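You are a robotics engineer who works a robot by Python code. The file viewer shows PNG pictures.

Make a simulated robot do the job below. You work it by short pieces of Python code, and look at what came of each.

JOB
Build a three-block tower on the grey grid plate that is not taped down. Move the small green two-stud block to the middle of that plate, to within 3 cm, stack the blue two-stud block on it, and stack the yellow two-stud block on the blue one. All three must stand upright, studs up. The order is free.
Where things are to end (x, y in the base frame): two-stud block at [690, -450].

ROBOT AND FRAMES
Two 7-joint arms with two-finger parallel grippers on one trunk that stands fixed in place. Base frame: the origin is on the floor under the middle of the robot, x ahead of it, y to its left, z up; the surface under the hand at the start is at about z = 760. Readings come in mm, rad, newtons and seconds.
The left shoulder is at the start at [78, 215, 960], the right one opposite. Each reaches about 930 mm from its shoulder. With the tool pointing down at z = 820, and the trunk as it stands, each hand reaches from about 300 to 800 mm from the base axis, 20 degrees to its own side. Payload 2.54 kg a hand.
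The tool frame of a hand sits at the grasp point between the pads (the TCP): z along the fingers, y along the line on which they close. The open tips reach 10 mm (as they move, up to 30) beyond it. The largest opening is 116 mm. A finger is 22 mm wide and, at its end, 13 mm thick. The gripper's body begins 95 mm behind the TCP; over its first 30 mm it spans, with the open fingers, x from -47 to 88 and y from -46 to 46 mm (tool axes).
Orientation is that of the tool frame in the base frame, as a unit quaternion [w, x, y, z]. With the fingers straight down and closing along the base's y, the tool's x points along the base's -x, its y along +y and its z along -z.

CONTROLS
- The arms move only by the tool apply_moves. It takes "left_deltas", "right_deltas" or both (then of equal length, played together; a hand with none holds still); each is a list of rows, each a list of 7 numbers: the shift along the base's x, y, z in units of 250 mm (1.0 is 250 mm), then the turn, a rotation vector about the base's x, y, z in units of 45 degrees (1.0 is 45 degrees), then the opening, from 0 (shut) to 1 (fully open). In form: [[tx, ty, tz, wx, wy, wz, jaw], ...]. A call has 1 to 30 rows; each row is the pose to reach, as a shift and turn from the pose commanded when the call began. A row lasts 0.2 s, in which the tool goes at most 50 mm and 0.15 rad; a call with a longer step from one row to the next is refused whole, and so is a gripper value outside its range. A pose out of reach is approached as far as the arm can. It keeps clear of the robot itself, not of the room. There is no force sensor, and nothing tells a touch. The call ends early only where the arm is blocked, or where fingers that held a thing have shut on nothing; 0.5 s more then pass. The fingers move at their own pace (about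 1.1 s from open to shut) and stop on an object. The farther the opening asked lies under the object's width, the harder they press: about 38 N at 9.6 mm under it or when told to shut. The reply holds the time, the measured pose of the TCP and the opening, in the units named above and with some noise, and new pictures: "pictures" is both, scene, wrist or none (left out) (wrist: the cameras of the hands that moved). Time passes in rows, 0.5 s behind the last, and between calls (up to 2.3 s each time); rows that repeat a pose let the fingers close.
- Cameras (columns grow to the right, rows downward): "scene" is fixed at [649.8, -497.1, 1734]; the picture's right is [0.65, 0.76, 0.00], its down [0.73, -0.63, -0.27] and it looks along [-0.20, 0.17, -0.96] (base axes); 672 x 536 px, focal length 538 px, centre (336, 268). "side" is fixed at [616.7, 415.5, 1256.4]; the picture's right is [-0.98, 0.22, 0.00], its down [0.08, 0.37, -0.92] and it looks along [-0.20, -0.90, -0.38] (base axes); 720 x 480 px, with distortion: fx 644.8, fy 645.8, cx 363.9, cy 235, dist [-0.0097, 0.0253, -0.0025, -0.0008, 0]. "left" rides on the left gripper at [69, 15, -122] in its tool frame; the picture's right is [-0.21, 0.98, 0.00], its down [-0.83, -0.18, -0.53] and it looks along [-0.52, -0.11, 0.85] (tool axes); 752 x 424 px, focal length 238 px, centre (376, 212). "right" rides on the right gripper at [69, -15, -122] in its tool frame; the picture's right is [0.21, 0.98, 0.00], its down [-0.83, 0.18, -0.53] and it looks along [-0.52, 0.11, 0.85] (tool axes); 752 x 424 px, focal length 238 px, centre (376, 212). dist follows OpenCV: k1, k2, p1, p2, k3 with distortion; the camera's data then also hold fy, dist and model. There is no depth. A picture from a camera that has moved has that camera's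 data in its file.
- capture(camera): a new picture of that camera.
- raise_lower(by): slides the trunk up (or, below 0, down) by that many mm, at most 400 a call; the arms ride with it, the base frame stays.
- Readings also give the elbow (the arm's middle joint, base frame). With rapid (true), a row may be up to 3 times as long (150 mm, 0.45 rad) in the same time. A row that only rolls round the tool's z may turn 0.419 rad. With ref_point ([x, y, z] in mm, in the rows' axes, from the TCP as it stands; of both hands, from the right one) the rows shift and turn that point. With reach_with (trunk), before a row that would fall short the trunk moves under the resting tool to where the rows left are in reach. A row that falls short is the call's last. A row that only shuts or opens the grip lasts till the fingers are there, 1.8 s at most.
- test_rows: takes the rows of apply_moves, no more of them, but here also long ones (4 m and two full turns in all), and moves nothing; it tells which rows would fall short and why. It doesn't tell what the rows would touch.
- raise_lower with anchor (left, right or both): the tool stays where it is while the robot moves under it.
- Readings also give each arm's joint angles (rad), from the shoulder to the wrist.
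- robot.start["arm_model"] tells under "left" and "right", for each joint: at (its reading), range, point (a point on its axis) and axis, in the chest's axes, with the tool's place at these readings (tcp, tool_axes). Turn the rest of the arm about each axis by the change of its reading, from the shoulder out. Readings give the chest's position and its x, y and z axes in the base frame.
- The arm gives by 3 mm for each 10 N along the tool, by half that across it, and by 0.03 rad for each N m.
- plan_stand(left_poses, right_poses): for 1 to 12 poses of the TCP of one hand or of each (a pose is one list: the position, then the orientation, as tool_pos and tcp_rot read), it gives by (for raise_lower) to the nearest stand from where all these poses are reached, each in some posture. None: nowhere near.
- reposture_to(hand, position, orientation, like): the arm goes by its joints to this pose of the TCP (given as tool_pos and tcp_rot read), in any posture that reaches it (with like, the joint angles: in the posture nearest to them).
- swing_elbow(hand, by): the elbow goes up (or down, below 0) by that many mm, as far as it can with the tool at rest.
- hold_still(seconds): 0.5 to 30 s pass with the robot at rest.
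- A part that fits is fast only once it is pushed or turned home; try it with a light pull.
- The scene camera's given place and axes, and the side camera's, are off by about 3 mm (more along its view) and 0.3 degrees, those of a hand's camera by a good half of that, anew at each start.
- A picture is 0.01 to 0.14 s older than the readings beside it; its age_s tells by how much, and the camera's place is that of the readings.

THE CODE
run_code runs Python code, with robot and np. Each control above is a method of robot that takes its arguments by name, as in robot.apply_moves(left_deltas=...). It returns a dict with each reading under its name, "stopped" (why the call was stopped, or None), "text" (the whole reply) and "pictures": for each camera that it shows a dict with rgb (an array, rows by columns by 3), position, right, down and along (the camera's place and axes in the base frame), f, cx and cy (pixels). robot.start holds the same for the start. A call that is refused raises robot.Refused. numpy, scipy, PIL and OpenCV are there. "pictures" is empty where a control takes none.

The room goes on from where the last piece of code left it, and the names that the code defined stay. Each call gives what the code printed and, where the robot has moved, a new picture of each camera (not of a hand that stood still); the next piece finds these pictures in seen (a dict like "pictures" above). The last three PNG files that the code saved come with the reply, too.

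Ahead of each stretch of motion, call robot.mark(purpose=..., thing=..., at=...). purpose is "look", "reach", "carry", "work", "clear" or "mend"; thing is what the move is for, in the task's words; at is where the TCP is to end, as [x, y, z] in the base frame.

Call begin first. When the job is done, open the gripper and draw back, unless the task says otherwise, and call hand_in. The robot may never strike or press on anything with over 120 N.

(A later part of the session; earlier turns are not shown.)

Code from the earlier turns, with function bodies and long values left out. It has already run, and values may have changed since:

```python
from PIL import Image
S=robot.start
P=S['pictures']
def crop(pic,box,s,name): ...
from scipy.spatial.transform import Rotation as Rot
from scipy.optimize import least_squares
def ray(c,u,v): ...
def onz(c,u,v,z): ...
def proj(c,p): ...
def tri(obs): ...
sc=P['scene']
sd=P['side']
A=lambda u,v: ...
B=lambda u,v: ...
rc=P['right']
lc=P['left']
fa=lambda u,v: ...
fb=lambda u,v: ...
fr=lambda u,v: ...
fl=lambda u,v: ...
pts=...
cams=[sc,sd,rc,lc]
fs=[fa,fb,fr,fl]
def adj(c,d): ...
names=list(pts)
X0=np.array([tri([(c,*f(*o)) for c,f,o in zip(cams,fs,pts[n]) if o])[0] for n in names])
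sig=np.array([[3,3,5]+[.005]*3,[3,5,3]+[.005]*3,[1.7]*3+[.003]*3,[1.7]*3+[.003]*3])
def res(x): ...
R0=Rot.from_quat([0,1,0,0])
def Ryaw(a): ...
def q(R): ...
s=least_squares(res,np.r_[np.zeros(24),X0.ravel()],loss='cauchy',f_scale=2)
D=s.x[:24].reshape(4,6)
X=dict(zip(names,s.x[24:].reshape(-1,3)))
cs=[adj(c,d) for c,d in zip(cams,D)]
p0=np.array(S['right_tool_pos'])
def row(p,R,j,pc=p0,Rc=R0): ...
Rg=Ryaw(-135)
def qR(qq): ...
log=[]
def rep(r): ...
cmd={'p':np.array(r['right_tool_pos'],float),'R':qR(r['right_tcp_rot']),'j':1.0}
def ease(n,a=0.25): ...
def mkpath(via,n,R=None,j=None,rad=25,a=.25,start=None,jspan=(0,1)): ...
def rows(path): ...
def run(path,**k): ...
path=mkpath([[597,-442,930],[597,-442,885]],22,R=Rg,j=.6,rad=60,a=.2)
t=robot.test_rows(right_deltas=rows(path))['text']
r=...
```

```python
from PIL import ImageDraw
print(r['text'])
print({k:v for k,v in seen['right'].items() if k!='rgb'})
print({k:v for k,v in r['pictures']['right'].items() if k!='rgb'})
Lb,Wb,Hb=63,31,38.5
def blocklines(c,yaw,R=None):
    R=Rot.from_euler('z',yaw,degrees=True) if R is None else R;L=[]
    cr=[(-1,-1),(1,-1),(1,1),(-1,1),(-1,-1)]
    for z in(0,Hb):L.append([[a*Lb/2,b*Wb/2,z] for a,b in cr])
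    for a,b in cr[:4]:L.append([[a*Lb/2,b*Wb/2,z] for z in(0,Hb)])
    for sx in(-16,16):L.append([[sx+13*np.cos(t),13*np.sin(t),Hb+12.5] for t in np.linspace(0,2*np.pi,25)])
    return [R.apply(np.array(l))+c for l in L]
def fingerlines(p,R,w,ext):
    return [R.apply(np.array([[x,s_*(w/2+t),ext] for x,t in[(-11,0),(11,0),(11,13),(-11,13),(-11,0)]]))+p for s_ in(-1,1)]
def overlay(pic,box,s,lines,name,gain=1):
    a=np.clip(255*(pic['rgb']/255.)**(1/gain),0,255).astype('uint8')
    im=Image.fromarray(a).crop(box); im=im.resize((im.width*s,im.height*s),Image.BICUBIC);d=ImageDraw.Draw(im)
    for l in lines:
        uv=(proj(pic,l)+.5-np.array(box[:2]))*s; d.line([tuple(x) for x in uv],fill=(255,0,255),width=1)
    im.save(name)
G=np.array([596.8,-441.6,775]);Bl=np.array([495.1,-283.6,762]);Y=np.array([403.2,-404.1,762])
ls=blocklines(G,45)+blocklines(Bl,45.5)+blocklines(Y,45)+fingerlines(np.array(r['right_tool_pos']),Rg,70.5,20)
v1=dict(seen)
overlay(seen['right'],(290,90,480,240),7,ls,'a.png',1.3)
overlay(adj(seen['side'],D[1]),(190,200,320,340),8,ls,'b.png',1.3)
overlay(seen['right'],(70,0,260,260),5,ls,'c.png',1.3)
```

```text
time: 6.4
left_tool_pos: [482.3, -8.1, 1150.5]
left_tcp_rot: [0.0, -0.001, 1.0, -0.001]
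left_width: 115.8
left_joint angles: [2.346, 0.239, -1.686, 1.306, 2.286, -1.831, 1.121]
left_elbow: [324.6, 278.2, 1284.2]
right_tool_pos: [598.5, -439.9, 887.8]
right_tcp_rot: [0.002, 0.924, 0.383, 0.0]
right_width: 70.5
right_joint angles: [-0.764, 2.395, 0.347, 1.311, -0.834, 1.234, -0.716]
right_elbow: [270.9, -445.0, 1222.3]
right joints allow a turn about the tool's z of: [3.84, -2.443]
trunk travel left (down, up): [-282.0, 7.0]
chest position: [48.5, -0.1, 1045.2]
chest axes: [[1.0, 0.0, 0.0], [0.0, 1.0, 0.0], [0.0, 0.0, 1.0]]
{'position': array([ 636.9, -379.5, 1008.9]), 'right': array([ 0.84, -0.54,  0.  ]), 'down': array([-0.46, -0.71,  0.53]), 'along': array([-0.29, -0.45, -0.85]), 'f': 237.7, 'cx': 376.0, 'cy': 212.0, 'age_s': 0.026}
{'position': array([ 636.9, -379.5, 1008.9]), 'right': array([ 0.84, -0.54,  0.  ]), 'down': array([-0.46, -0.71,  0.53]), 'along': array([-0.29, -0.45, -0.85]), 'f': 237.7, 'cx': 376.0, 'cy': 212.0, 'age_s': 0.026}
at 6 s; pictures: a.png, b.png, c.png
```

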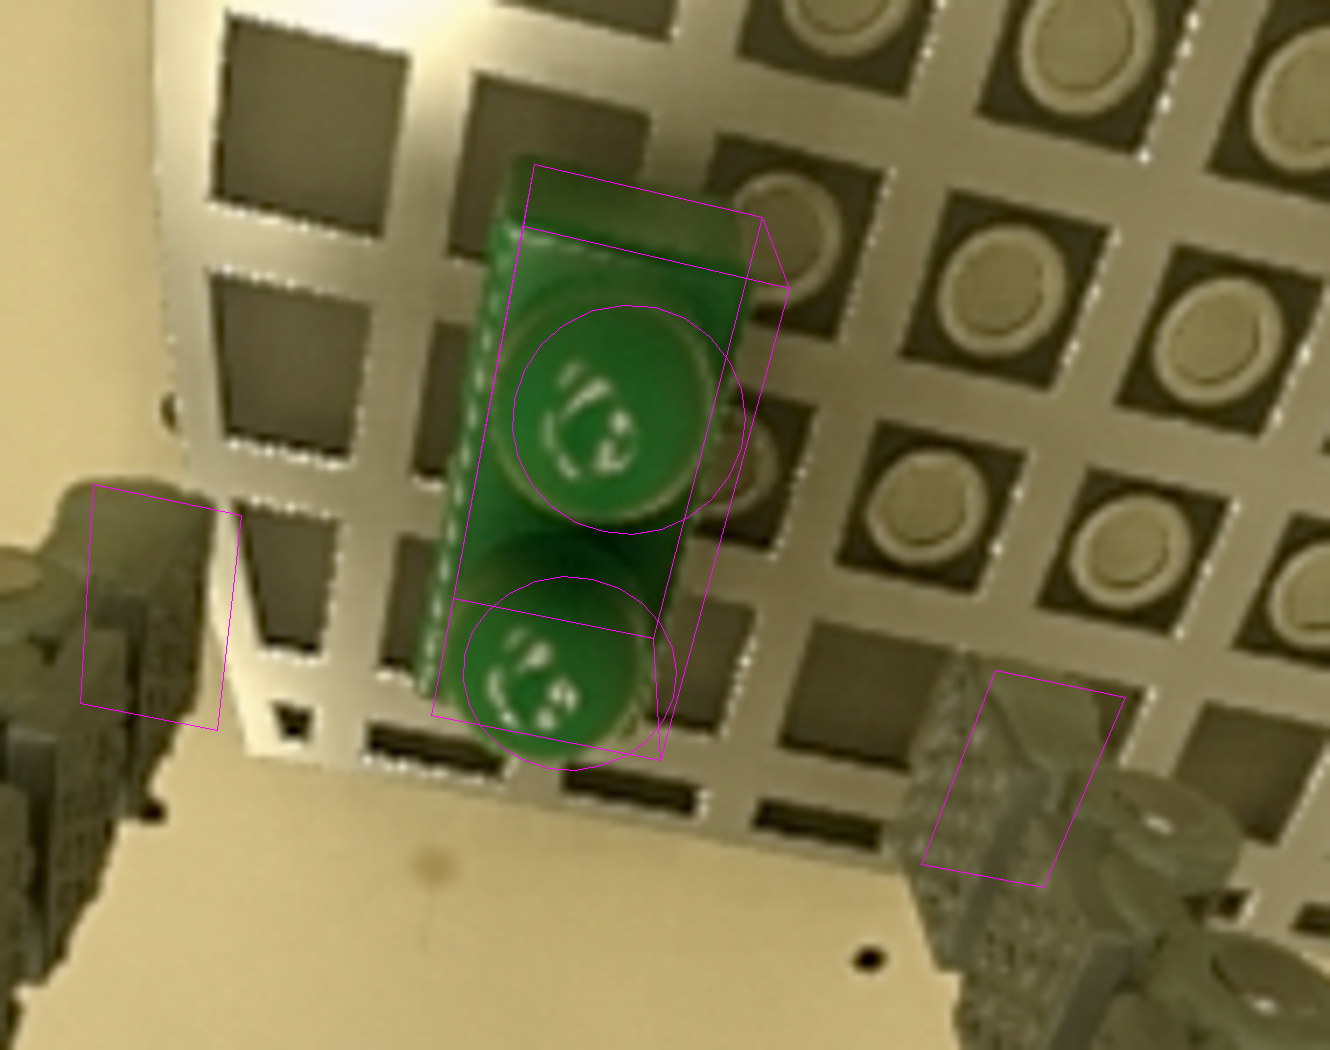

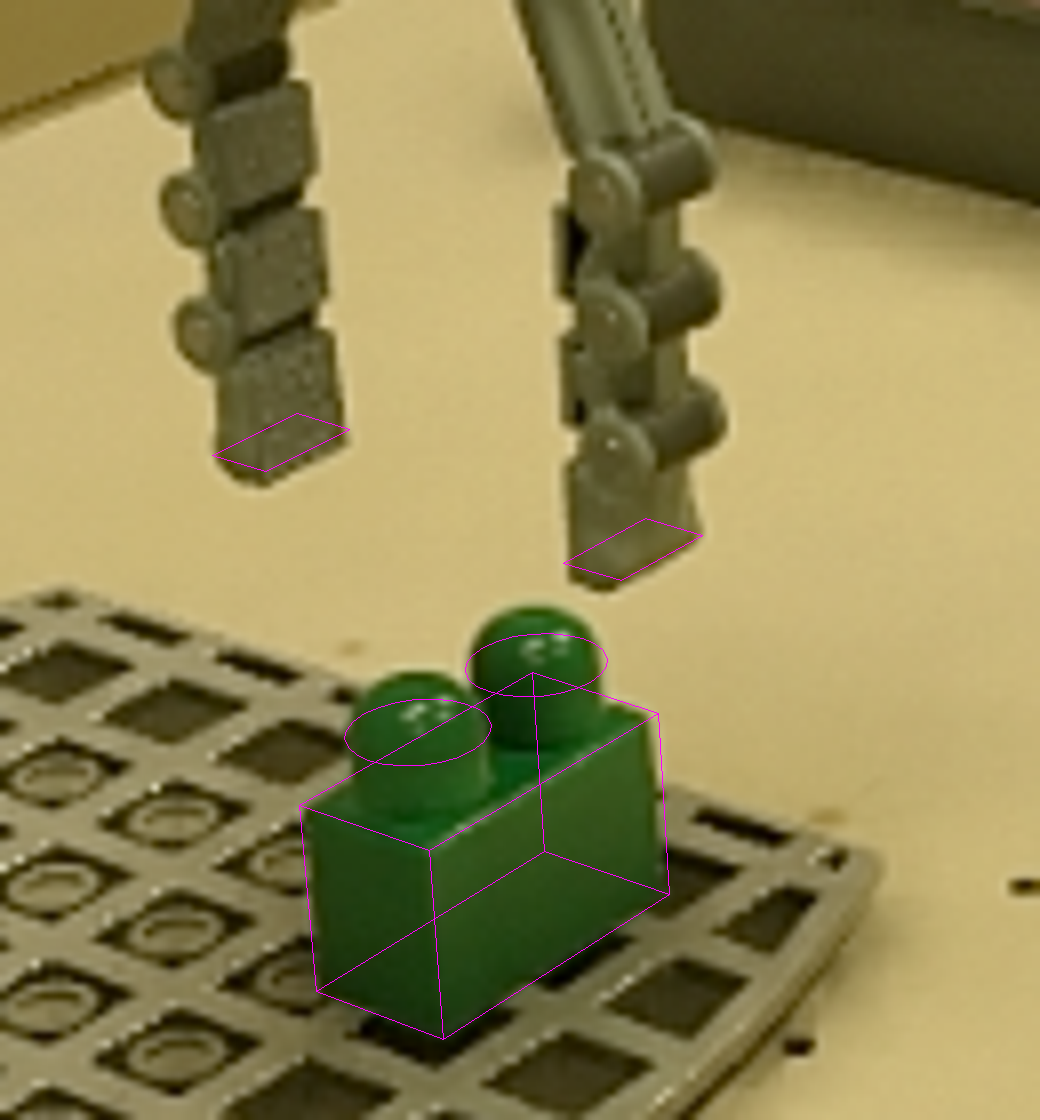

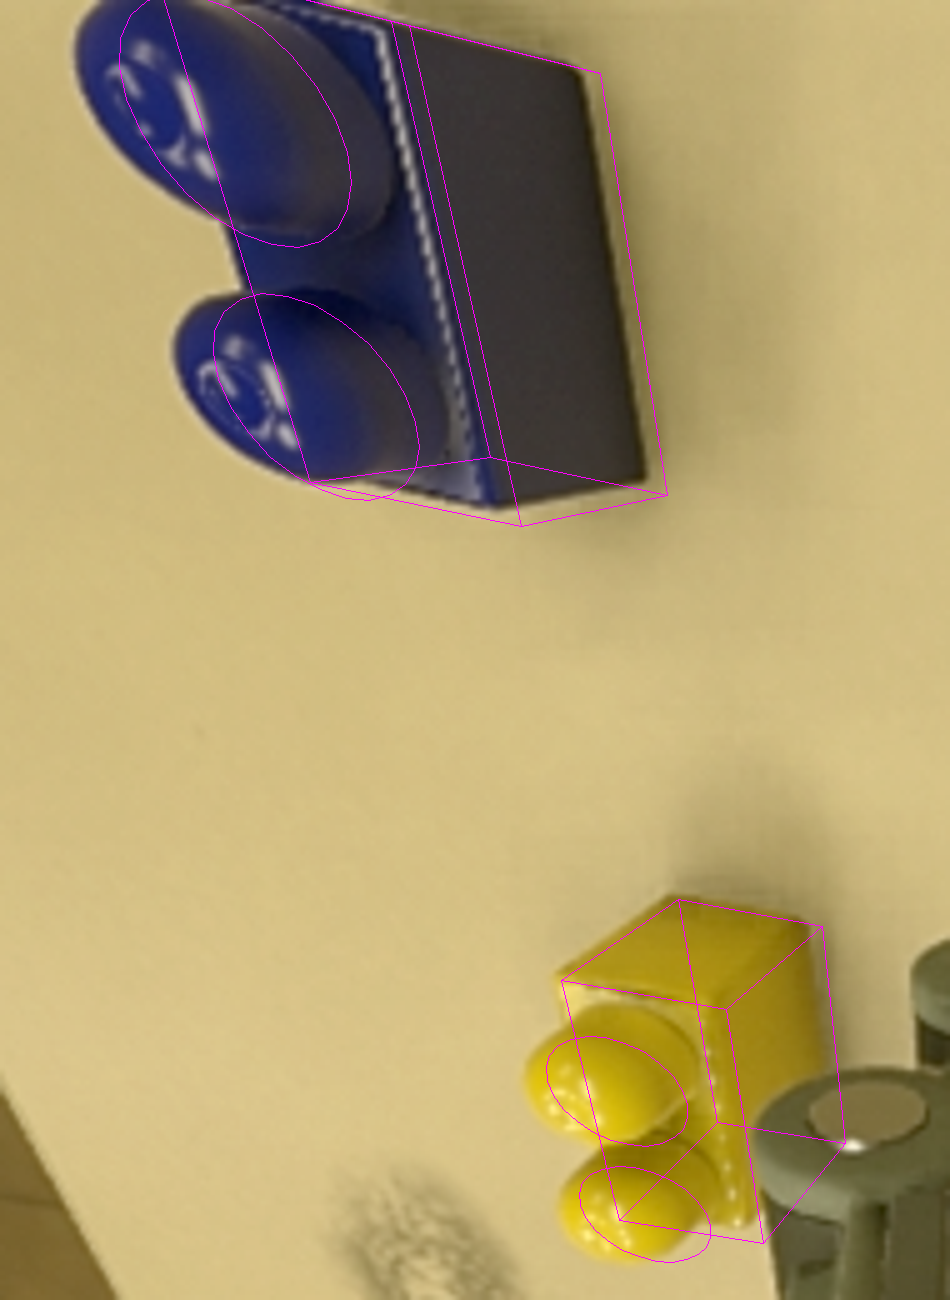

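```python
np.set_printoptions(precision=3,suppress=True)
for i in range(4):
    c=robot.capture(camera='right'); pc=c['pictures']['right']
    print(list(c.keys()),c['text'][:200],pc['position'],pc['right'],pc['along'])
crop(pc,(210,140,530,300),5,'a.png')
crop(P['right'],(90,150,600,350),3,'b.png')
crop(pc,(310,0,590,240),5,'c.png')
```

```text
['stopped', 'text', 'taken', 'pictures'] taken [ 636.9 -379.5 1008.9] [ 0.844 -0.537  0.002] [-0.285 -0.452 -0.845]
['stopped', 'text', 'taken', 'pictures'] taken [ 636.9 -379.5 1008.9] [ 0.844 -0.537  0.002] [-0.285 -0.452 -0.845]
['stopped', 'text', 'taken', 'pictures'] taken [ 636.9 -379.5 1008.9] [ 0.844 -0.537  0.002] [-0.285 -0.452 -0.845]
['stopped', 'text', 'taken', 'pictures'] taken [ 636.9 -379.5 1008.9] [ 0.844 -0.537  0.002] [-0.285 -0.452 -0.845]
at 6 s; pictures: a.png, b.png, c.png
```

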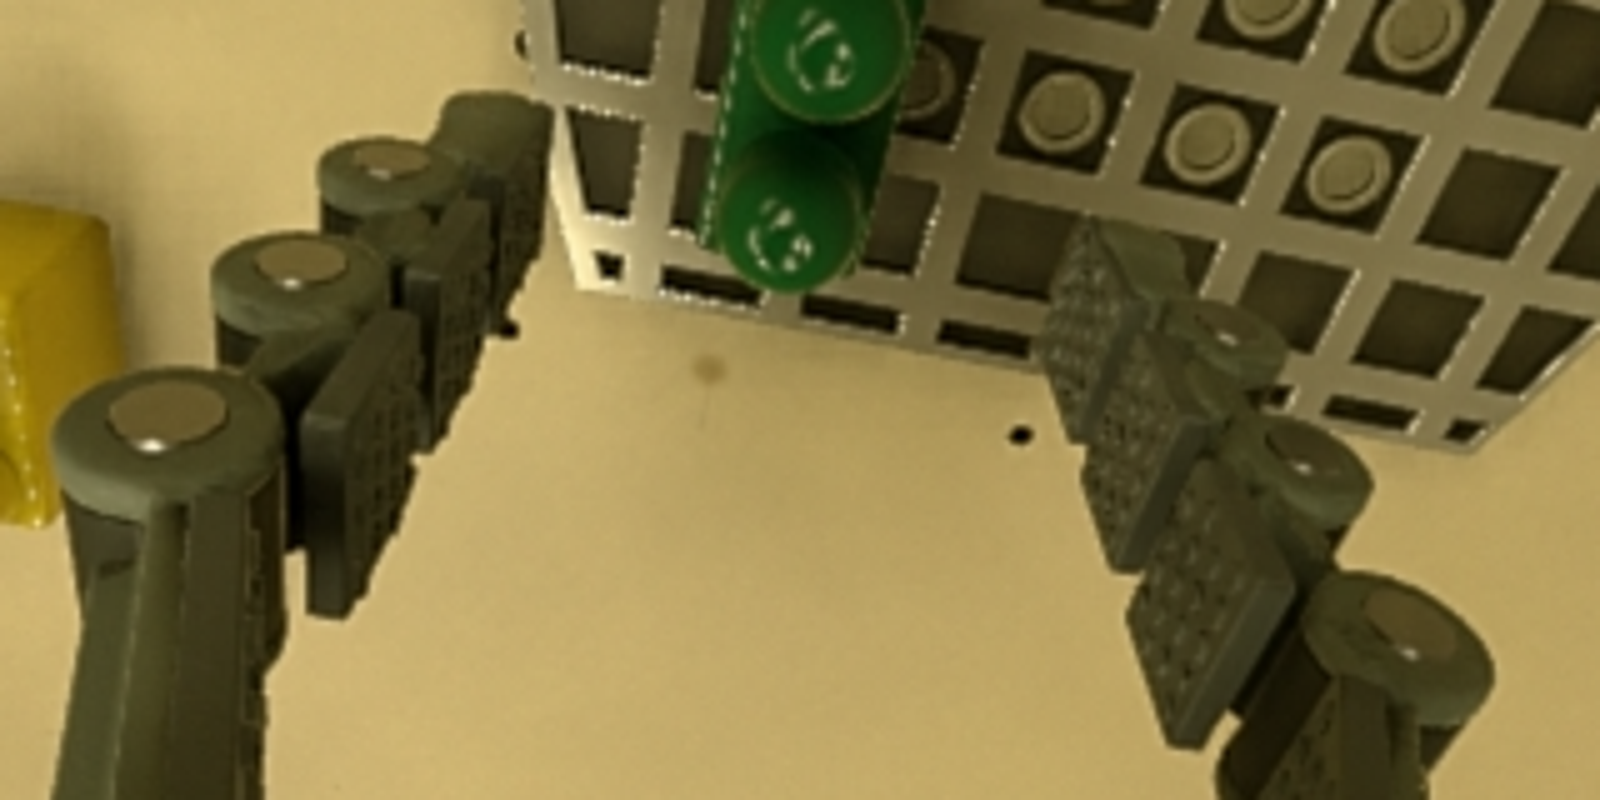

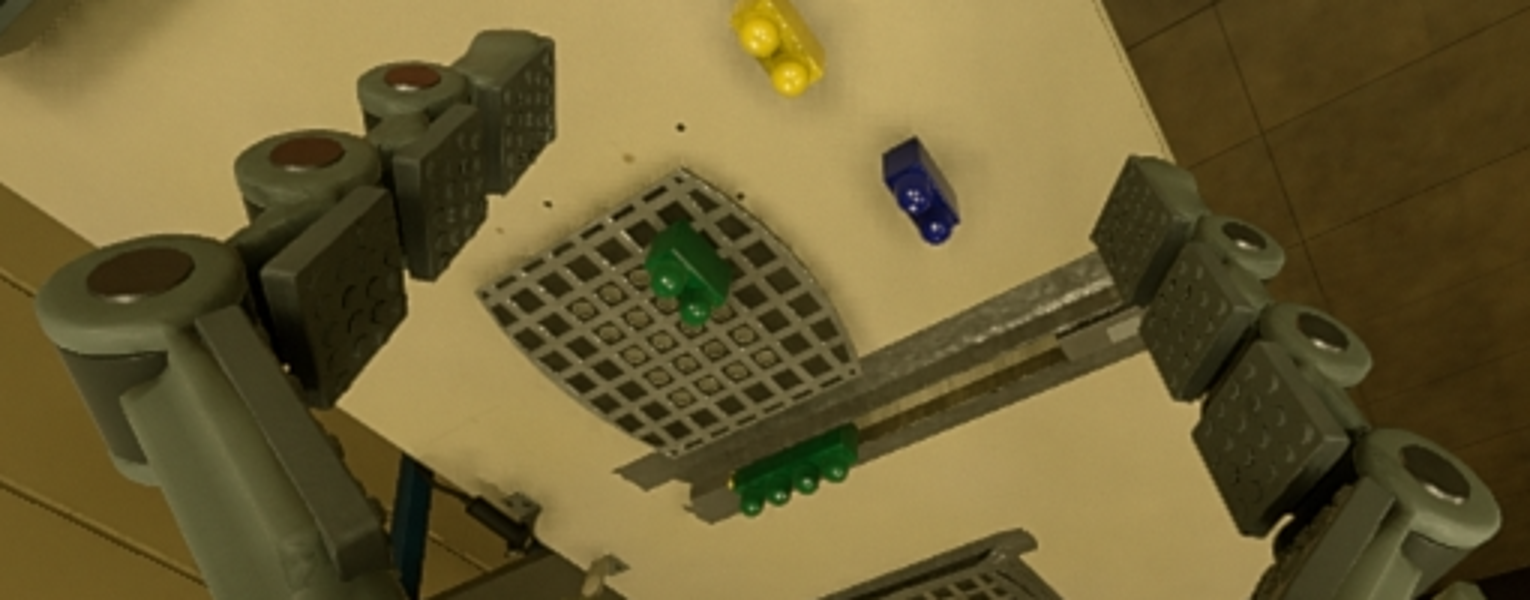

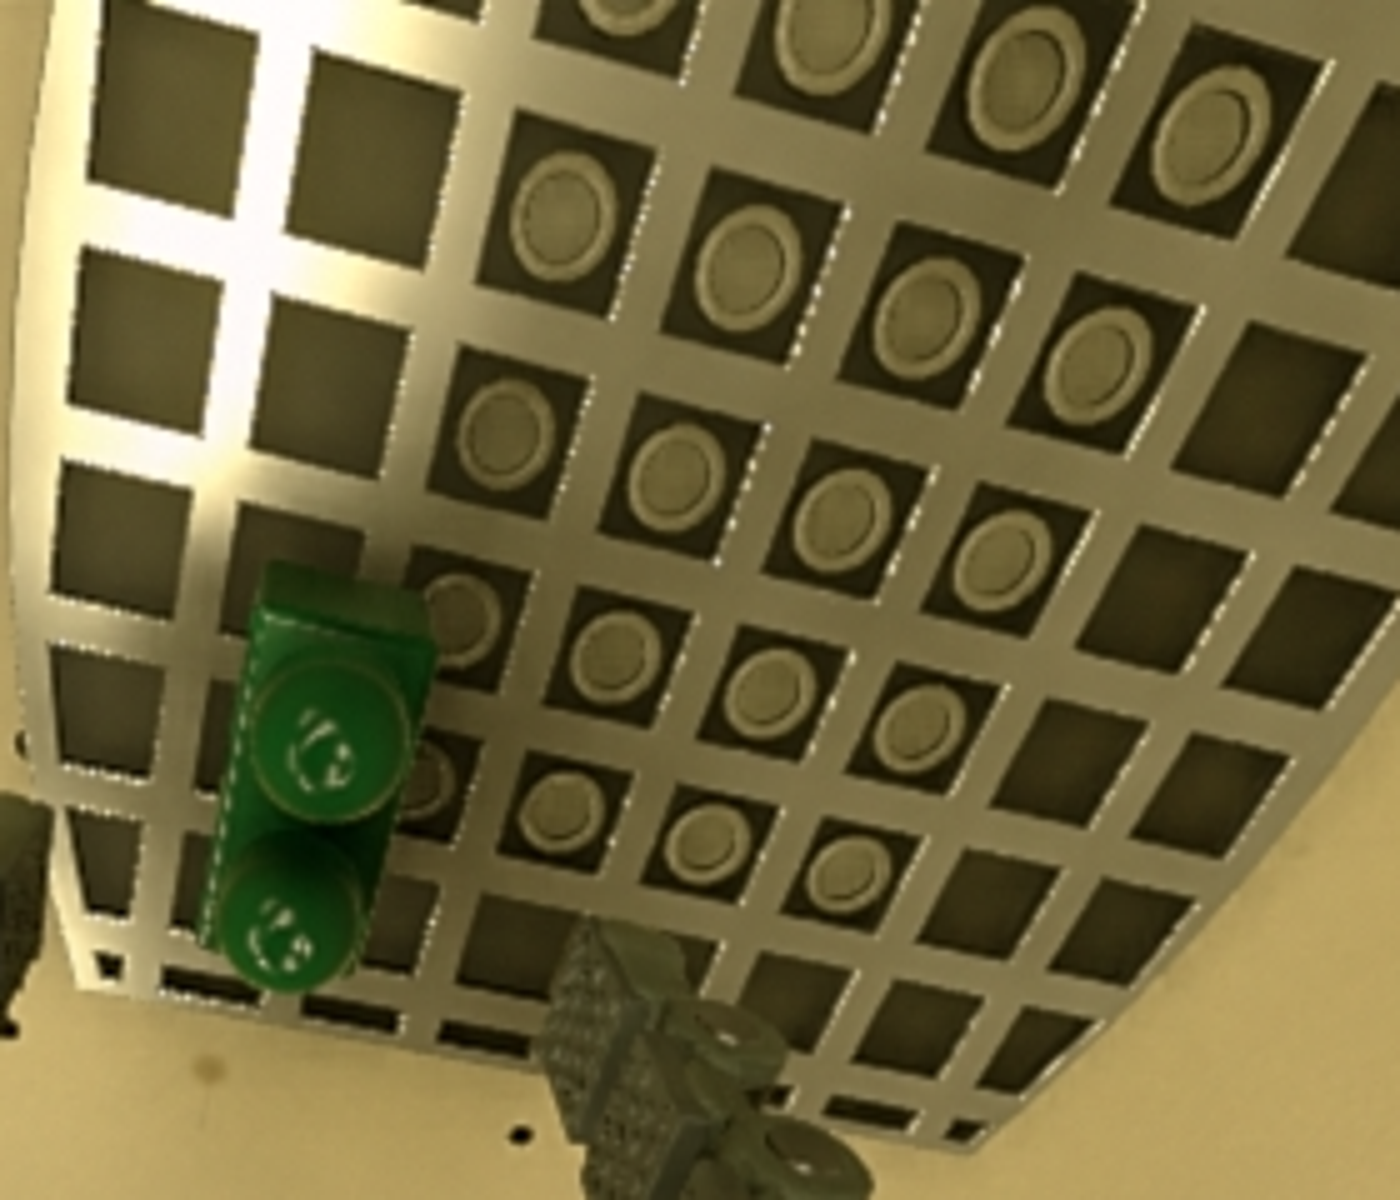

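```python
def F(x0,y0,s): return lambda u,v:np.array((x0+u/s-.5,y0+v/s-.5))
def hadj(c,d):
    # correction in camera axes
    M=np.stack([c['right'],c['down'],c['along']],1)
    return adj(c,np.r_[M@d[:3],M@d[3:]])
gs={}
for j,rw in enumerate([[(431,716),(522,722),(613,729),(705,735),(797,742)],[(424,809),(516,816),(608,823),(700,830),(793,836)],[(417,905),(510,911),(603,918),(696,925),(790,932)],[(409,1001),(504,1008),(597,1015),(692,1023),(786,1029)]]):
    for i,o in enumerate(rw): gs[i,j]=o
gd={(4,0):(513,408),(4,1):(449,381),(4,2):(386,354),(4,3):(324,327),(3,0):(583,366),(3,1):(519,340),(3,2):(456,315),(3,3):(395,290),(2,0):(649,326),(2,1):(586,301),(2,2):(523,278),(2,3):(463,254),(1,1):(649,265),(1,2):(588,242),(1,3):(528,220),(0,2):(650,208),(0,3):(591,186)}
gr={(4,0):(689,835),(4,1):(633,862),(4,2):(577,889),(4,3):(523,915),(3,0):(648,789),(3,1):(590,819),(3,2):(533,847),(3,3):(478,874),(2,2):(486,803),(2,3):(431,832),(1,2):(436,756),(1,3):(380,787),(0,2):(384,707),(0,3):(328,739)}
g1={(3,0):(562,215),(3,1):(748,268),(3,2):(927,318),(3,3):(1098,365),(2,0):(506,433),(2,1):(677,477),(2,2):(843,520),(2,3):(1003,561),(1,1):(616,657),(1,2):(771,693),(1,3):(920,730),(0,1):(562,812),(0,2):(707,844),(0,3):(847,875),(4,2):(1026,77),(4,3):(1211,135)}
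f1=F(310,0,5);f1a=F(210,140,5);f0b=F(90,150,3)
pins=[(f1a(*a),f1a(*b)) for a,b in zip([(393,158),(302,262),(168,413)],[(1226,323),(1300,447),(1412,627)])]+[(f0b(*a),f0b(*b)) for a,b in zip([(412,76),(306,153),(140,274)],[(1244,236),(1323,330),(1435,476)])]
def intool(c,p,R):
    c=dict(c);c['position']=R.inv().apply(np.array(c['position'])-p)
    for k in('right','down','along'):c[k]=R.inv().apply(np.array(c[k]))
    return c
for rr in (S,r):
    ct=intool(rr['pictures']['right'],np.array(rr['right_tool_pos']),qR(rr['right_tcp_rot']));print(ct['position'],ct['right'],ct['down'],ct['along'])
cp=np.array([69,-15,-122.]);hh=-cp*[1,1,0];hh/=np.linalg.norm(hh);tilt=np.arcsin(.5345)
al=hh*np.sin(tilt)+np.array([0,0,1])*np.cos(tilt);ri=np.array([hh[1],-hh[0],0]);CT={'position':cp,'right':ri,'along':al,'down':np.cross(al,ri),'f':237.7,'cx':376.,'cy':212.};print(CT)
def tcp_of(c):
    M=np.stack([c['right'],c['down'],c['along']],1);T=np.stack([CT['right'],CT['down'],CT['along']],1)
    R=Rot.from_matrix(M@T.T);return np.array(c['position'])-R.apply(cp),R
print(tcp_of(P['right'])[0],tcp_of(v1['right'])[0])
pp={n:[None if o is None else np.array(f(*o)) for f,o in zip(fs,pts[n])]+[None] for n in ['gL','gR','yL','yR','bL','bR','dot1','dot2','dot3','p1','p2','p4']}
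pp['dot3'][4]=f1(520,1134);pp['dot1'][4]=f1a(508,329);pp['p2'][4]=f1(110,966);pp['p4'][4]=f1(963,1131);pp['gR'][4]=f1(329,743);pp['gL'][4]=f1(287,923)
nm=list(pp)
def res2(x):
    D=x[:24].reshape(4,6);g=x[24:29];px=x[29];pyz=x[30:42].reshape(6,2);Dv=x[42:54].reshape(2,6);XX=x[54:].reshape(-1,3)
    cs=[adj(sc,D[0]),adj(sd,D[1]),adj(hadj(rc,D[2]),Dv[0]),hadj(lc,D[3]),adj(hadj(v1['right'],D[2]),Dv[1])]
    out=[(D/sig).ravel(),(Dv/np.array([.5]*3+[.001]*3)).ravel()]
    e1=np.array([np.cos(g[3]),np.sin(g[3]),0]);e2=np.array([e1[1],-e1[0],0])
    for c,f,gg in[(cs[0],fa,gs),(cs[1],fb,gd),(cs[2],fr,gr),(cs[4],f1,g1)]:
        Pw=np.array([g[:3]+g[4]*((i-2)*e1+(j-1.5)*e2) for i,j in gg]);out.append(((proj(c,Pw)-np.array([f(*o) for o in gg.values()]))/.3).ravel())
    for n,p in zip(nm,XX):
        for c,o in zip(cs,pp[n]):
            if o is not None: out.append((proj(c,p)[0]-o)/.45)
    ct=hadj(CT,D[2])
    for (a,b),(y,z) in zip(pins,pyz): out.append(((proj(ct,[[px,-y,z],[px,y,z]])-np.array([a,b]))/.5).ravel())
    out.append([(px-14)/3])
    return np.concatenate(out)
x0=np.r_[np.zeros(24),688,-448,775,np.pi/4,32,14,np.array([[48,0],[48,-25],[48,-50],[70,-10],[70,-35],[70,-60]]).ravel(),np.zeros(12),np.array([X[n] for n in nm]).ravel()]
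s2=least_squares(res2,x0,loss='soft_l1',f_scale=2,x_scale='jac');x=s2.x;D=x[:24].reshape(4,6)
print(np.sqrt(np.mean(s2.fun**2)),D[:,:3],np.degrees(D[:,3:]),x[24:30],x[30:42],x[42:54]);X2=dict(zip(nm,x[54:].reshape(-1,3)))
for k in 'gby':
    d=X2[k+'R']-X2[k+'L'];print(k,(X2[k+'R']+X2[k+'L'])/2,np.linalg.norm(d),np.degrees(np.arctan2(d[1],d[0])))
print(X2['dot1'],X2['dot2'],X2['dot3'])
```

```text
[  67.431  -15.411 -122.869] [ 0.215  0.977 -0.002] [-0.825  0.181 -0.535] [-0.522  0.117  0.845]
[  69.684  -15.074 -121.263] [0.216 0.976 0.001] [-0.827  0.184 -0.532] [-0.52   0.114  0.847]
{'position': array([  69.,  -15., -122.]), 'right': array([0.212, 0.977, 0.   ]), 'along': array([-0.522,  0.114,  0.845]), 'down': array([-0.826,  0.18 , -0.534]), 'f': 237.7, 'cx': 376.0, 'cy': 212.0}
[ 300.976 -377.015 1103.734] [ 599.234 -439.157  886.866]
0.5207417709976548 [[ 1.127  0.705 -1.245]
 [ 0.894 -0.884  0.696]
 [ 3.123 -0.091 -0.827]
 [-0.285  1.574  2.032]] [[ 0.084 -0.261  0.151]
 [ 0.231  0.258  0.224]
 [-0.02   0.118 -0.162]
 [-0.058 -0.023 -0.085]] [ 689.96  -446.314  775.121    0.787   31.9     13.826] [ 45.823  -7.752  46.406 -31.044  47.21  -54.428  67.991 -23.791  68.672
 -46.925  68.832 -70.475] [-0.182  0.14   0.079  0.    -0.     0.    -0.052 -0.086 -0.024 -0.
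  0.    -0.   ]
g [ 598.145 -439.918  826.832] 31.657349807098967 44.75645025341959
b [ 496.345 -282.387  814.004] 32.243416428409766 45.689111309761586
y [ 404.947 -402.766  814.292] 32.63236164416892 45.00051213433431
[ 495.801 -462.912  762.614] [ 545.251 -411.467  763.245] [ 585.727 -557.672  761.954]
at 6 s; pictures: none, as the robot has not moved
```

```python
DH=D[2].copy();DS=D[1].copy();DC=D[0].copy();DL=D[3].copy()
cmd['p']=np.array([598.9,-439.5,887.3])
G=np.array([598.1,-439.9,775.3]);Bl=np.array([496.3,-282.4,762.6]);Y=np.array([404.9,-402.8,762.6])
robot.mark(purpose='reach',thing='small green two-stud block',at=[598.1,-439.9,815.5])
path=mkpath([[598.1,-439.9,815.5]],6,a=.35)
path.append(dict(path[-1],j=.15))
r=run(path)
def show(r,ls,sbox,hbox=(280,60,480,260),pics=None):
    pics=pics or r['pictures']
    overlay(hadj(pics['right'],DH),hbox,6,ls,'a.png',1.4)
    overlay(adj(pics['side'],DS),sbox,8,ls,'b.png',1.4)
print(tcp_of(r['pictures']['right'])[0])
show(r,blocklines(G,45)+fingerlines(np.array(r['right_tool_pos']),Rg,r['right_width'],29),(190,220,320,350))
```

```text
None 9.2 [598.1, -440.4, 813.5] [0.002, 0.923, 0.384, 0.0] 31.1 [-0.885, 2.382, 0.339, 1.337, -0.857, 1.089, -0.702] [48.5, -0.1, 1045.2]
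 rot err deg [-0.212 -0.088  0.178]
 cmd [ 598.1 -439.9  815.5]
[ 599.122 -440.178  814.509]
Traceback (most recent call last):
  File "code10", line 14, in <module>
    show(r,blocklines(G,45)+fingerlines(np.array(r['right_tool_pos']),Rg,r['right_width'],29),(190,220,320,350))
    ~~~~^^^^^^^^^^^^^^^^^^^^^^^^^^^^^^^^^^^^^^^^^^^^^^^^^^^^^^^^^^^^^^^^^^^^^^^^^^^^^^^^^^^^^^^^^^^^^^^^^^^^^^^^
  File "code10", line 12, in show
    overlay(adj(pics['side'],DS),sbox,8,ls,'b.png',1.4)
                ~~~~^^^^^^^^
KeyError: 'side'
at 9 s; pictures: scene, right, side, a.png
```

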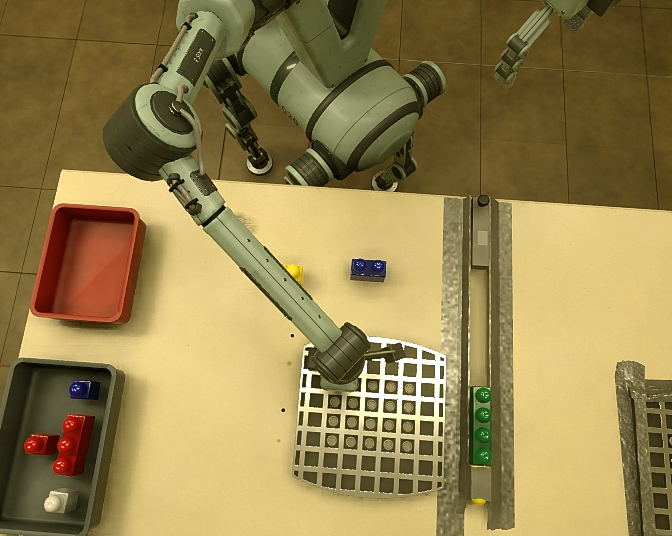

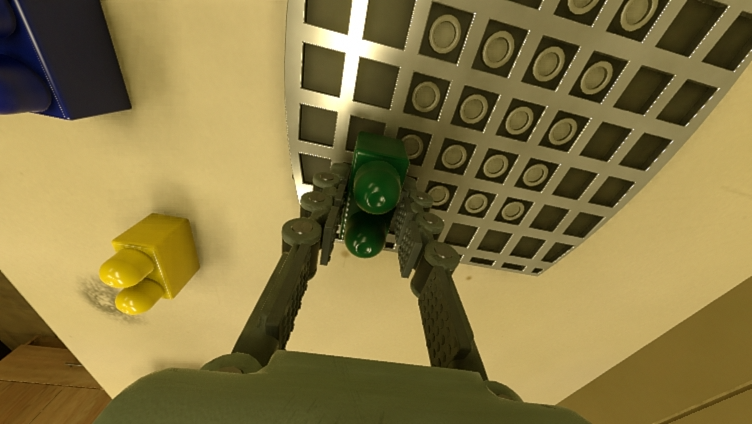

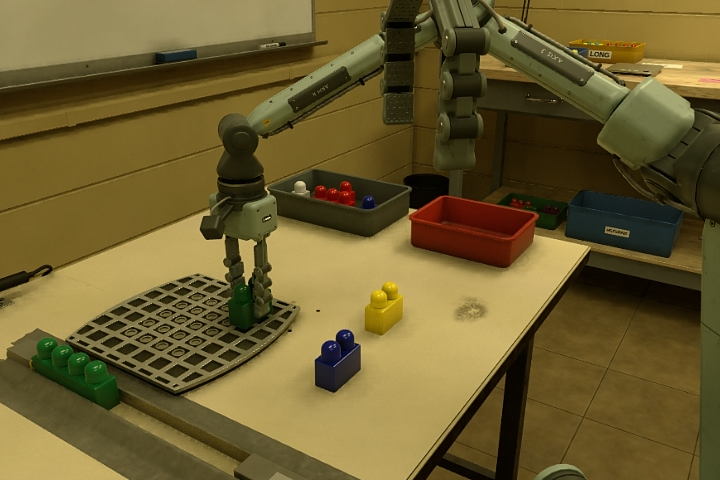

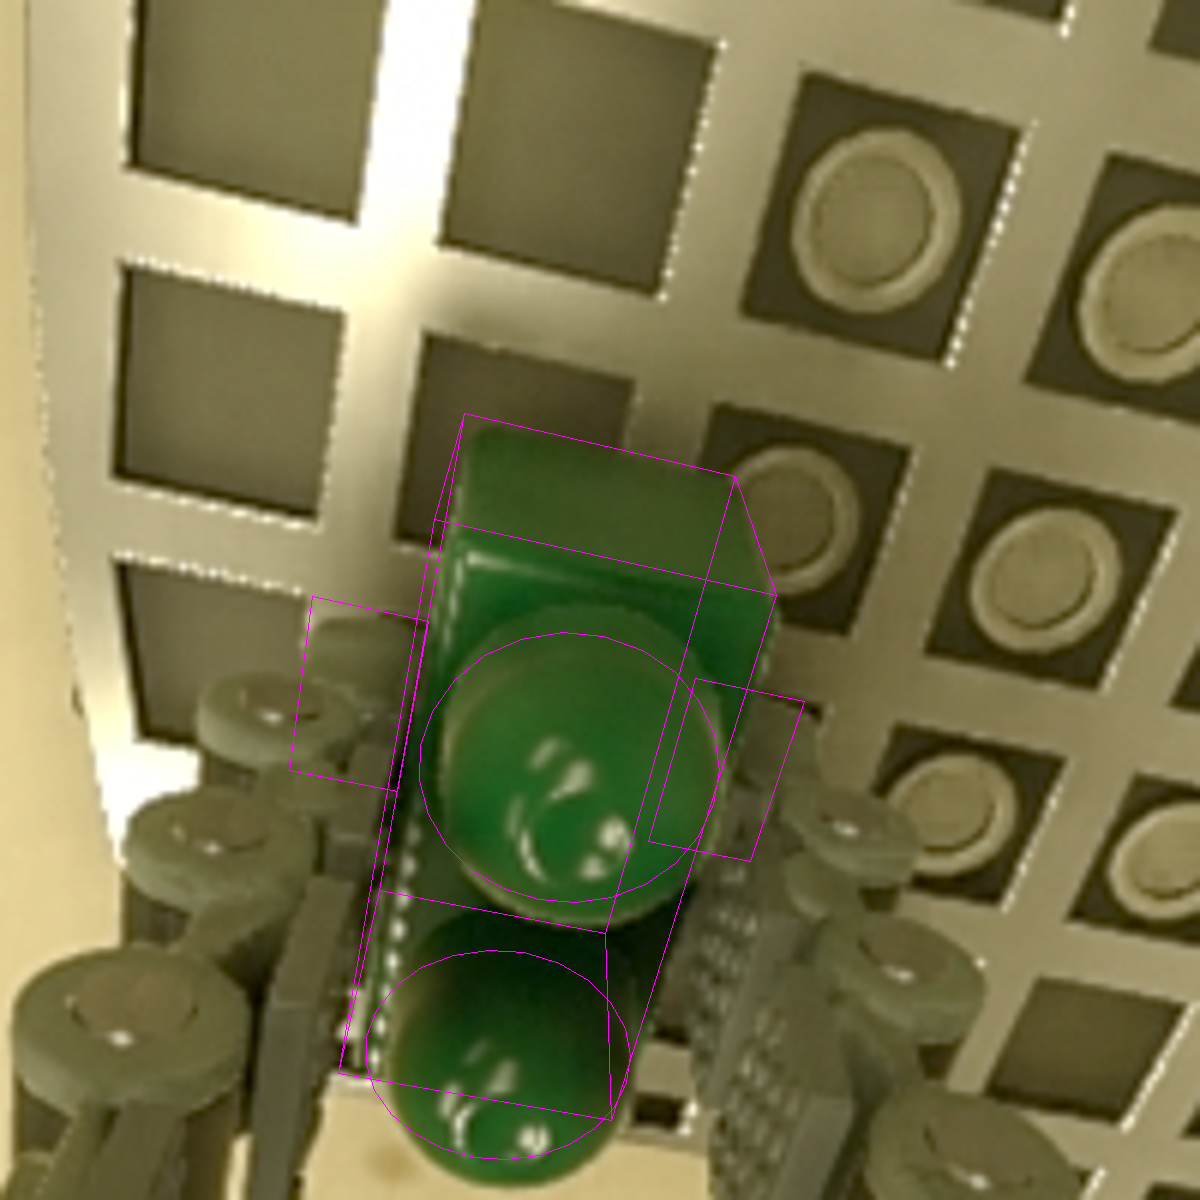

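```python
vG=dict(seen);rG=r
def cap(n,k=3):
    L=[robot.capture(camera=n)['pictures'][n] for _ in range(k)];c=dict(L[-1]);c['rgb']=np.mean([l['rgb'] for l in L],0).round().astype('uint8');return c
def show(ls,sbox,hbox=(280,60,480,280)):
    pics={'right':cap('right'),'side':cap('side')}
    overlay(hadj(pics['right'],DH),hbox,5,ls,'a.png',1.4)
    overlay(adj(pics['side'],DS),sbox,8,ls,'b.png',1.4)
    return pics
T=np.array([689.,-447.])
robot.mark(purpose='carry',thing='small green two-stud block',at=[689,-447,815])
path=mkpath([[598.1,-439.9,850],[689,-447,850],[689,-447,815]],14,rad=20,a=.35)
t=robot.test_rows(right_deltas=rows(path))['text'];print(t)
if 'every row' in t:
    r=run(path);print(tcp_of(r['pictures']['right'])[0])
    vG2=show(blocklines(np.r_[T,775.3],45)+fingerlines(np.array(r['right_tool_pos']),Rg,r['right_width'],29),(125,220,255,350))
```

```text
right hand would fall short: row 12, 13, 14 (row 12: joint 1, 2 at its end (1 is at the shoulder); short by 8.0 mm and 0.0 rad; another posture of the arm reaches the last pose; with reach_with the robot looks for a place from which the rows are in reach)
at 9 s; pictures: scene, side
```

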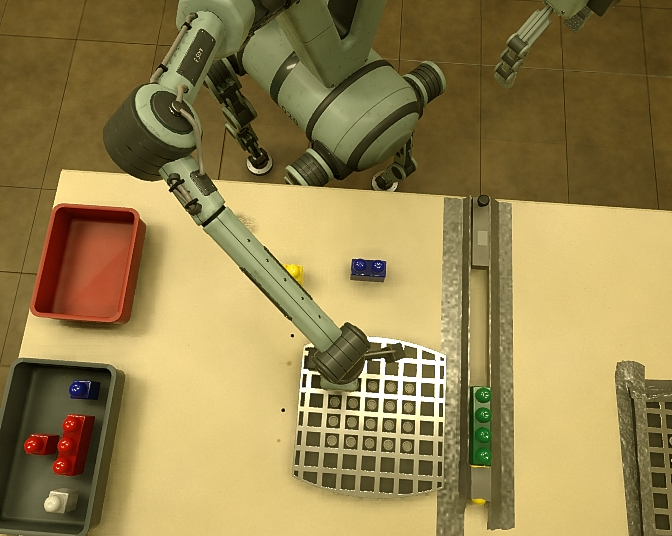

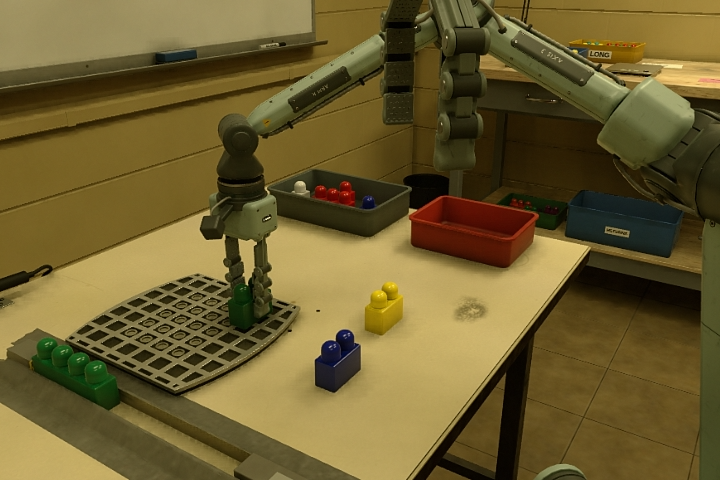

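```python
from scipy.optimize import minimize
AM=S['arm_model']['right'];rng=np.array(AM['range'])
def fk(qq):
    p=np.array(AM['tcp']);M=np.array(AM['tool_axes']).T
    for i in range(6,-1,-1):
        a=np.array(AM['axis'][i]);a/=np.linalg.norm(a);R=Rot.from_rotvec(a*(qq[i]-AM['at'][i])).as_matrix();o=np.array(AM['point'][i])
        p=o+R@(p-o);M=R@M
    return p,Rot.from_matrix(M)
q0=np.array(rG['right_joint angles']);print(fk(q0)[0]+rG['chest position'])
u=np.array([611,-232,0.]);u/=np.linalg.norm(u)
for mg in (0,.035):
  out=[]
  for rel in (-235,-215,-195,-175,-150,-125,-100,-75,-50,-10):
    def con(x):
        p,R=fk(x[:7]);return np.r_[(p-(np.array([689-48.5,-447,rel])+u*x[7]*100))/100,(R*Rg.inv()).as_rotvec()]
    o=minimize(lambda x:-x[7],np.r_[q0,-.8],constraints={'type':'eq','fun':con},bounds=[(a+mg,b-mg) for a,b in rng]+[(-3,3)],method='SLSQP')
    print(mg,rel,round(o.x[7]*100,1),o.x[:7])
for Tt in ([689,-447],[685,-446],[681,-445],[677,-444]):
    for zs in ([850,811],[930,885],[955,955]):
        path=mkpath([[598.1,-439.9,zs[0]],Tt+[zs[0]],Tt+[zs[1]-.1]],16,rad=20,a=.35)
        print(Tt,zs,robot.test_rows(right_deltas=rows(path))['text'][:130])
```

```text
[ 598.359 -440.732  813.658]
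0 -235 -10.5 [-1.152  2.566  0.414  0.87  -0.655  1.212 -0.885]
0 -215 -4.5 [-1.152  2.566  0.459  0.819 -0.683  1.273 -0.891]
0 -195 0.1 [-1.152  2.566  0.508  0.771 -0.716  1.332 -0.895]
0 -175 3.5 [-1.152  2.566  0.563  0.725 -0.756  1.391 -0.898]
0 -150 6.1 [-1.152  2.566  0.641  0.671 -0.815  1.464 -0.901]
0 -125 6.9 [-1.152  2.566  0.73   0.622 -0.886  1.537 -0.902]
0 -100 5.9 [-1.152  2.566  0.833  0.579 -0.971  1.61  -0.902]
0 -75 3.2 [-1.152  2.566  0.952  0.542 -1.072  1.683 -0.901]
0 -50 -1.3 [-1.152  2.566  1.086  0.513 -1.188  1.757 -0.898]
0 -10 -12.2 [-1.152  2.566  1.332  0.487 -1.402  1.877 -0.89 ]
0.035 -235 -21.6 [-1.117  2.531  0.436  0.953 -0.712  1.192 -0.84 ]
0.035 -215 -15.1 [-1.117  2.531  0.48   0.903 -0.737  1.253 -0.847]
0.035 -195 -10.0 [-1.117  2.531  0.528  0.856 -0.766  1.313 -0.852]
0.035 -175 -6.1 [-1.117  2.531  0.58   0.811 -0.8    1.372 -0.856]
0.035 -150 -2.9 [-1.117  2.531  0.653  0.759 -0.851  1.445 -0.86 ]
0.035 -125 -1.6 [-1.117  2.531  0.735  0.711 -0.911  1.518 -0.862]
0.035 -100 -2.0 [-1.117  2.531  0.827  0.668 -0.983  1.59  -0.862]
0.035 -75 -4.2 [-1.117  2.531  0.931  0.632 -1.065  1.663 -0.861]
0.035 -50 -8.3 [-1.117  2.531  1.047  0.602 -1.159  1.736 -0.858]
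0.035 -10 -18.5 [-1.117  2.531  1.256  0.571 -1.332  1.855 -0.85 ]
[689, -447] [850, 811] right hand would fall short: row 13, 14, 15, 16 (row 13: joint 1, 2 at its end (1 is at the shoulder); short by 8.0 mm and 0.0 rad
[689, -447] [930, 885] every row is in reach
[689, -447] [955, 955] every row is in reach
[685, -446] [850, 811] every row is in reach
[685, -446] [930, 885] every row is in reach
[685, -446] [955, 955] every row is in reach
[681, -445] [850, 811] every row is in reach
[681, -445] [930, 885] every row is in reach
[681, -445] [955, 955] every row is in reach
[677, -444] [850, 811] every row is in reach
[677, -444] [930, 885] every row is in reach
[677, -444] [955, 955] every row is in reach
at 9 s; pictures: scene, side
```

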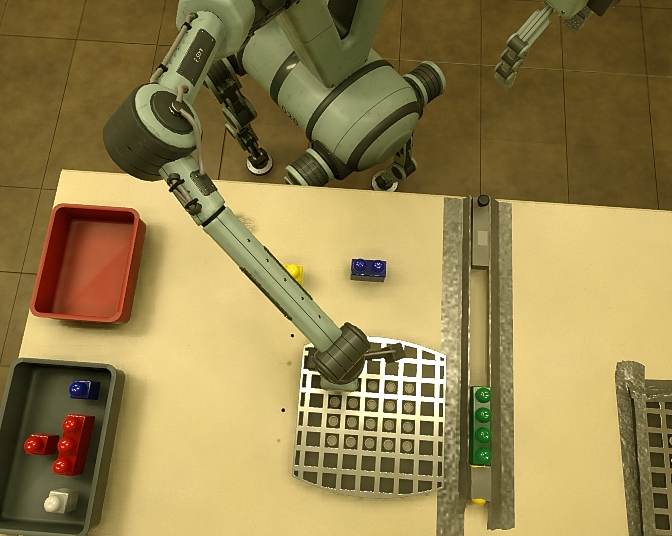

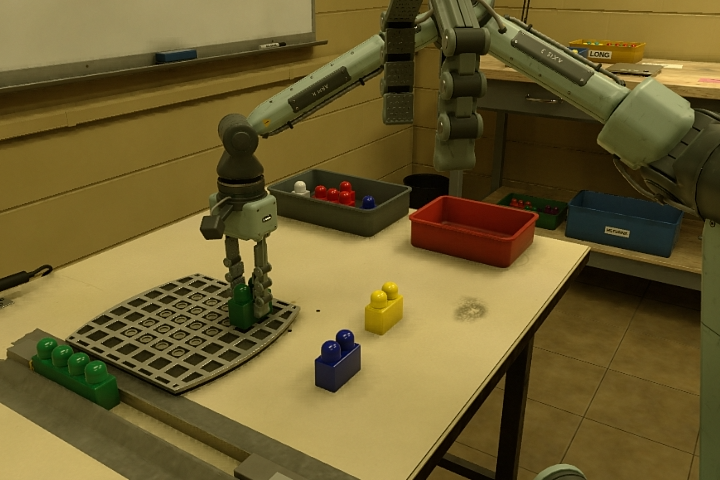

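```python
T=np.array([677.,-448.])
robot.mark(purpose='carry',thing='small green two-stud block',at=[677,-448,815])
path=mkpath([[598.1,-439.9,848],[677,-448,848],[677,-448,815]],14,rad=20,a=.35)
t=robot.test_rows(right_deltas=rows(path))['text'];print(t)
if 'every row' in t:
    r=run(path);print(tcp_of(r['pictures']['right'])[0])
    vG2=show(blocklines(np.r_[T,775.3],45)+fingerlines(np.array(r['right_tool_pos']),Rg,r['right_width'],29),(130,220,260,350))
```

```text
every row is in reach
None 12.4 [674.5, -449.9, 816.4] [0.002, 0.923, 0.384, 0.0] 31.1 [-1.147, 2.531, 0.466, 0.883, -0.719, 1.23, -0.873] [48.5, -0.2, 1045.2]
 rot err deg [-0.212 -0.088  0.178]
 cmd [ 677. -448.  815.]
[ 675.995 -449.957  816.378]
at 12 s; pictures: scene, right, side, a.png, b.png
```

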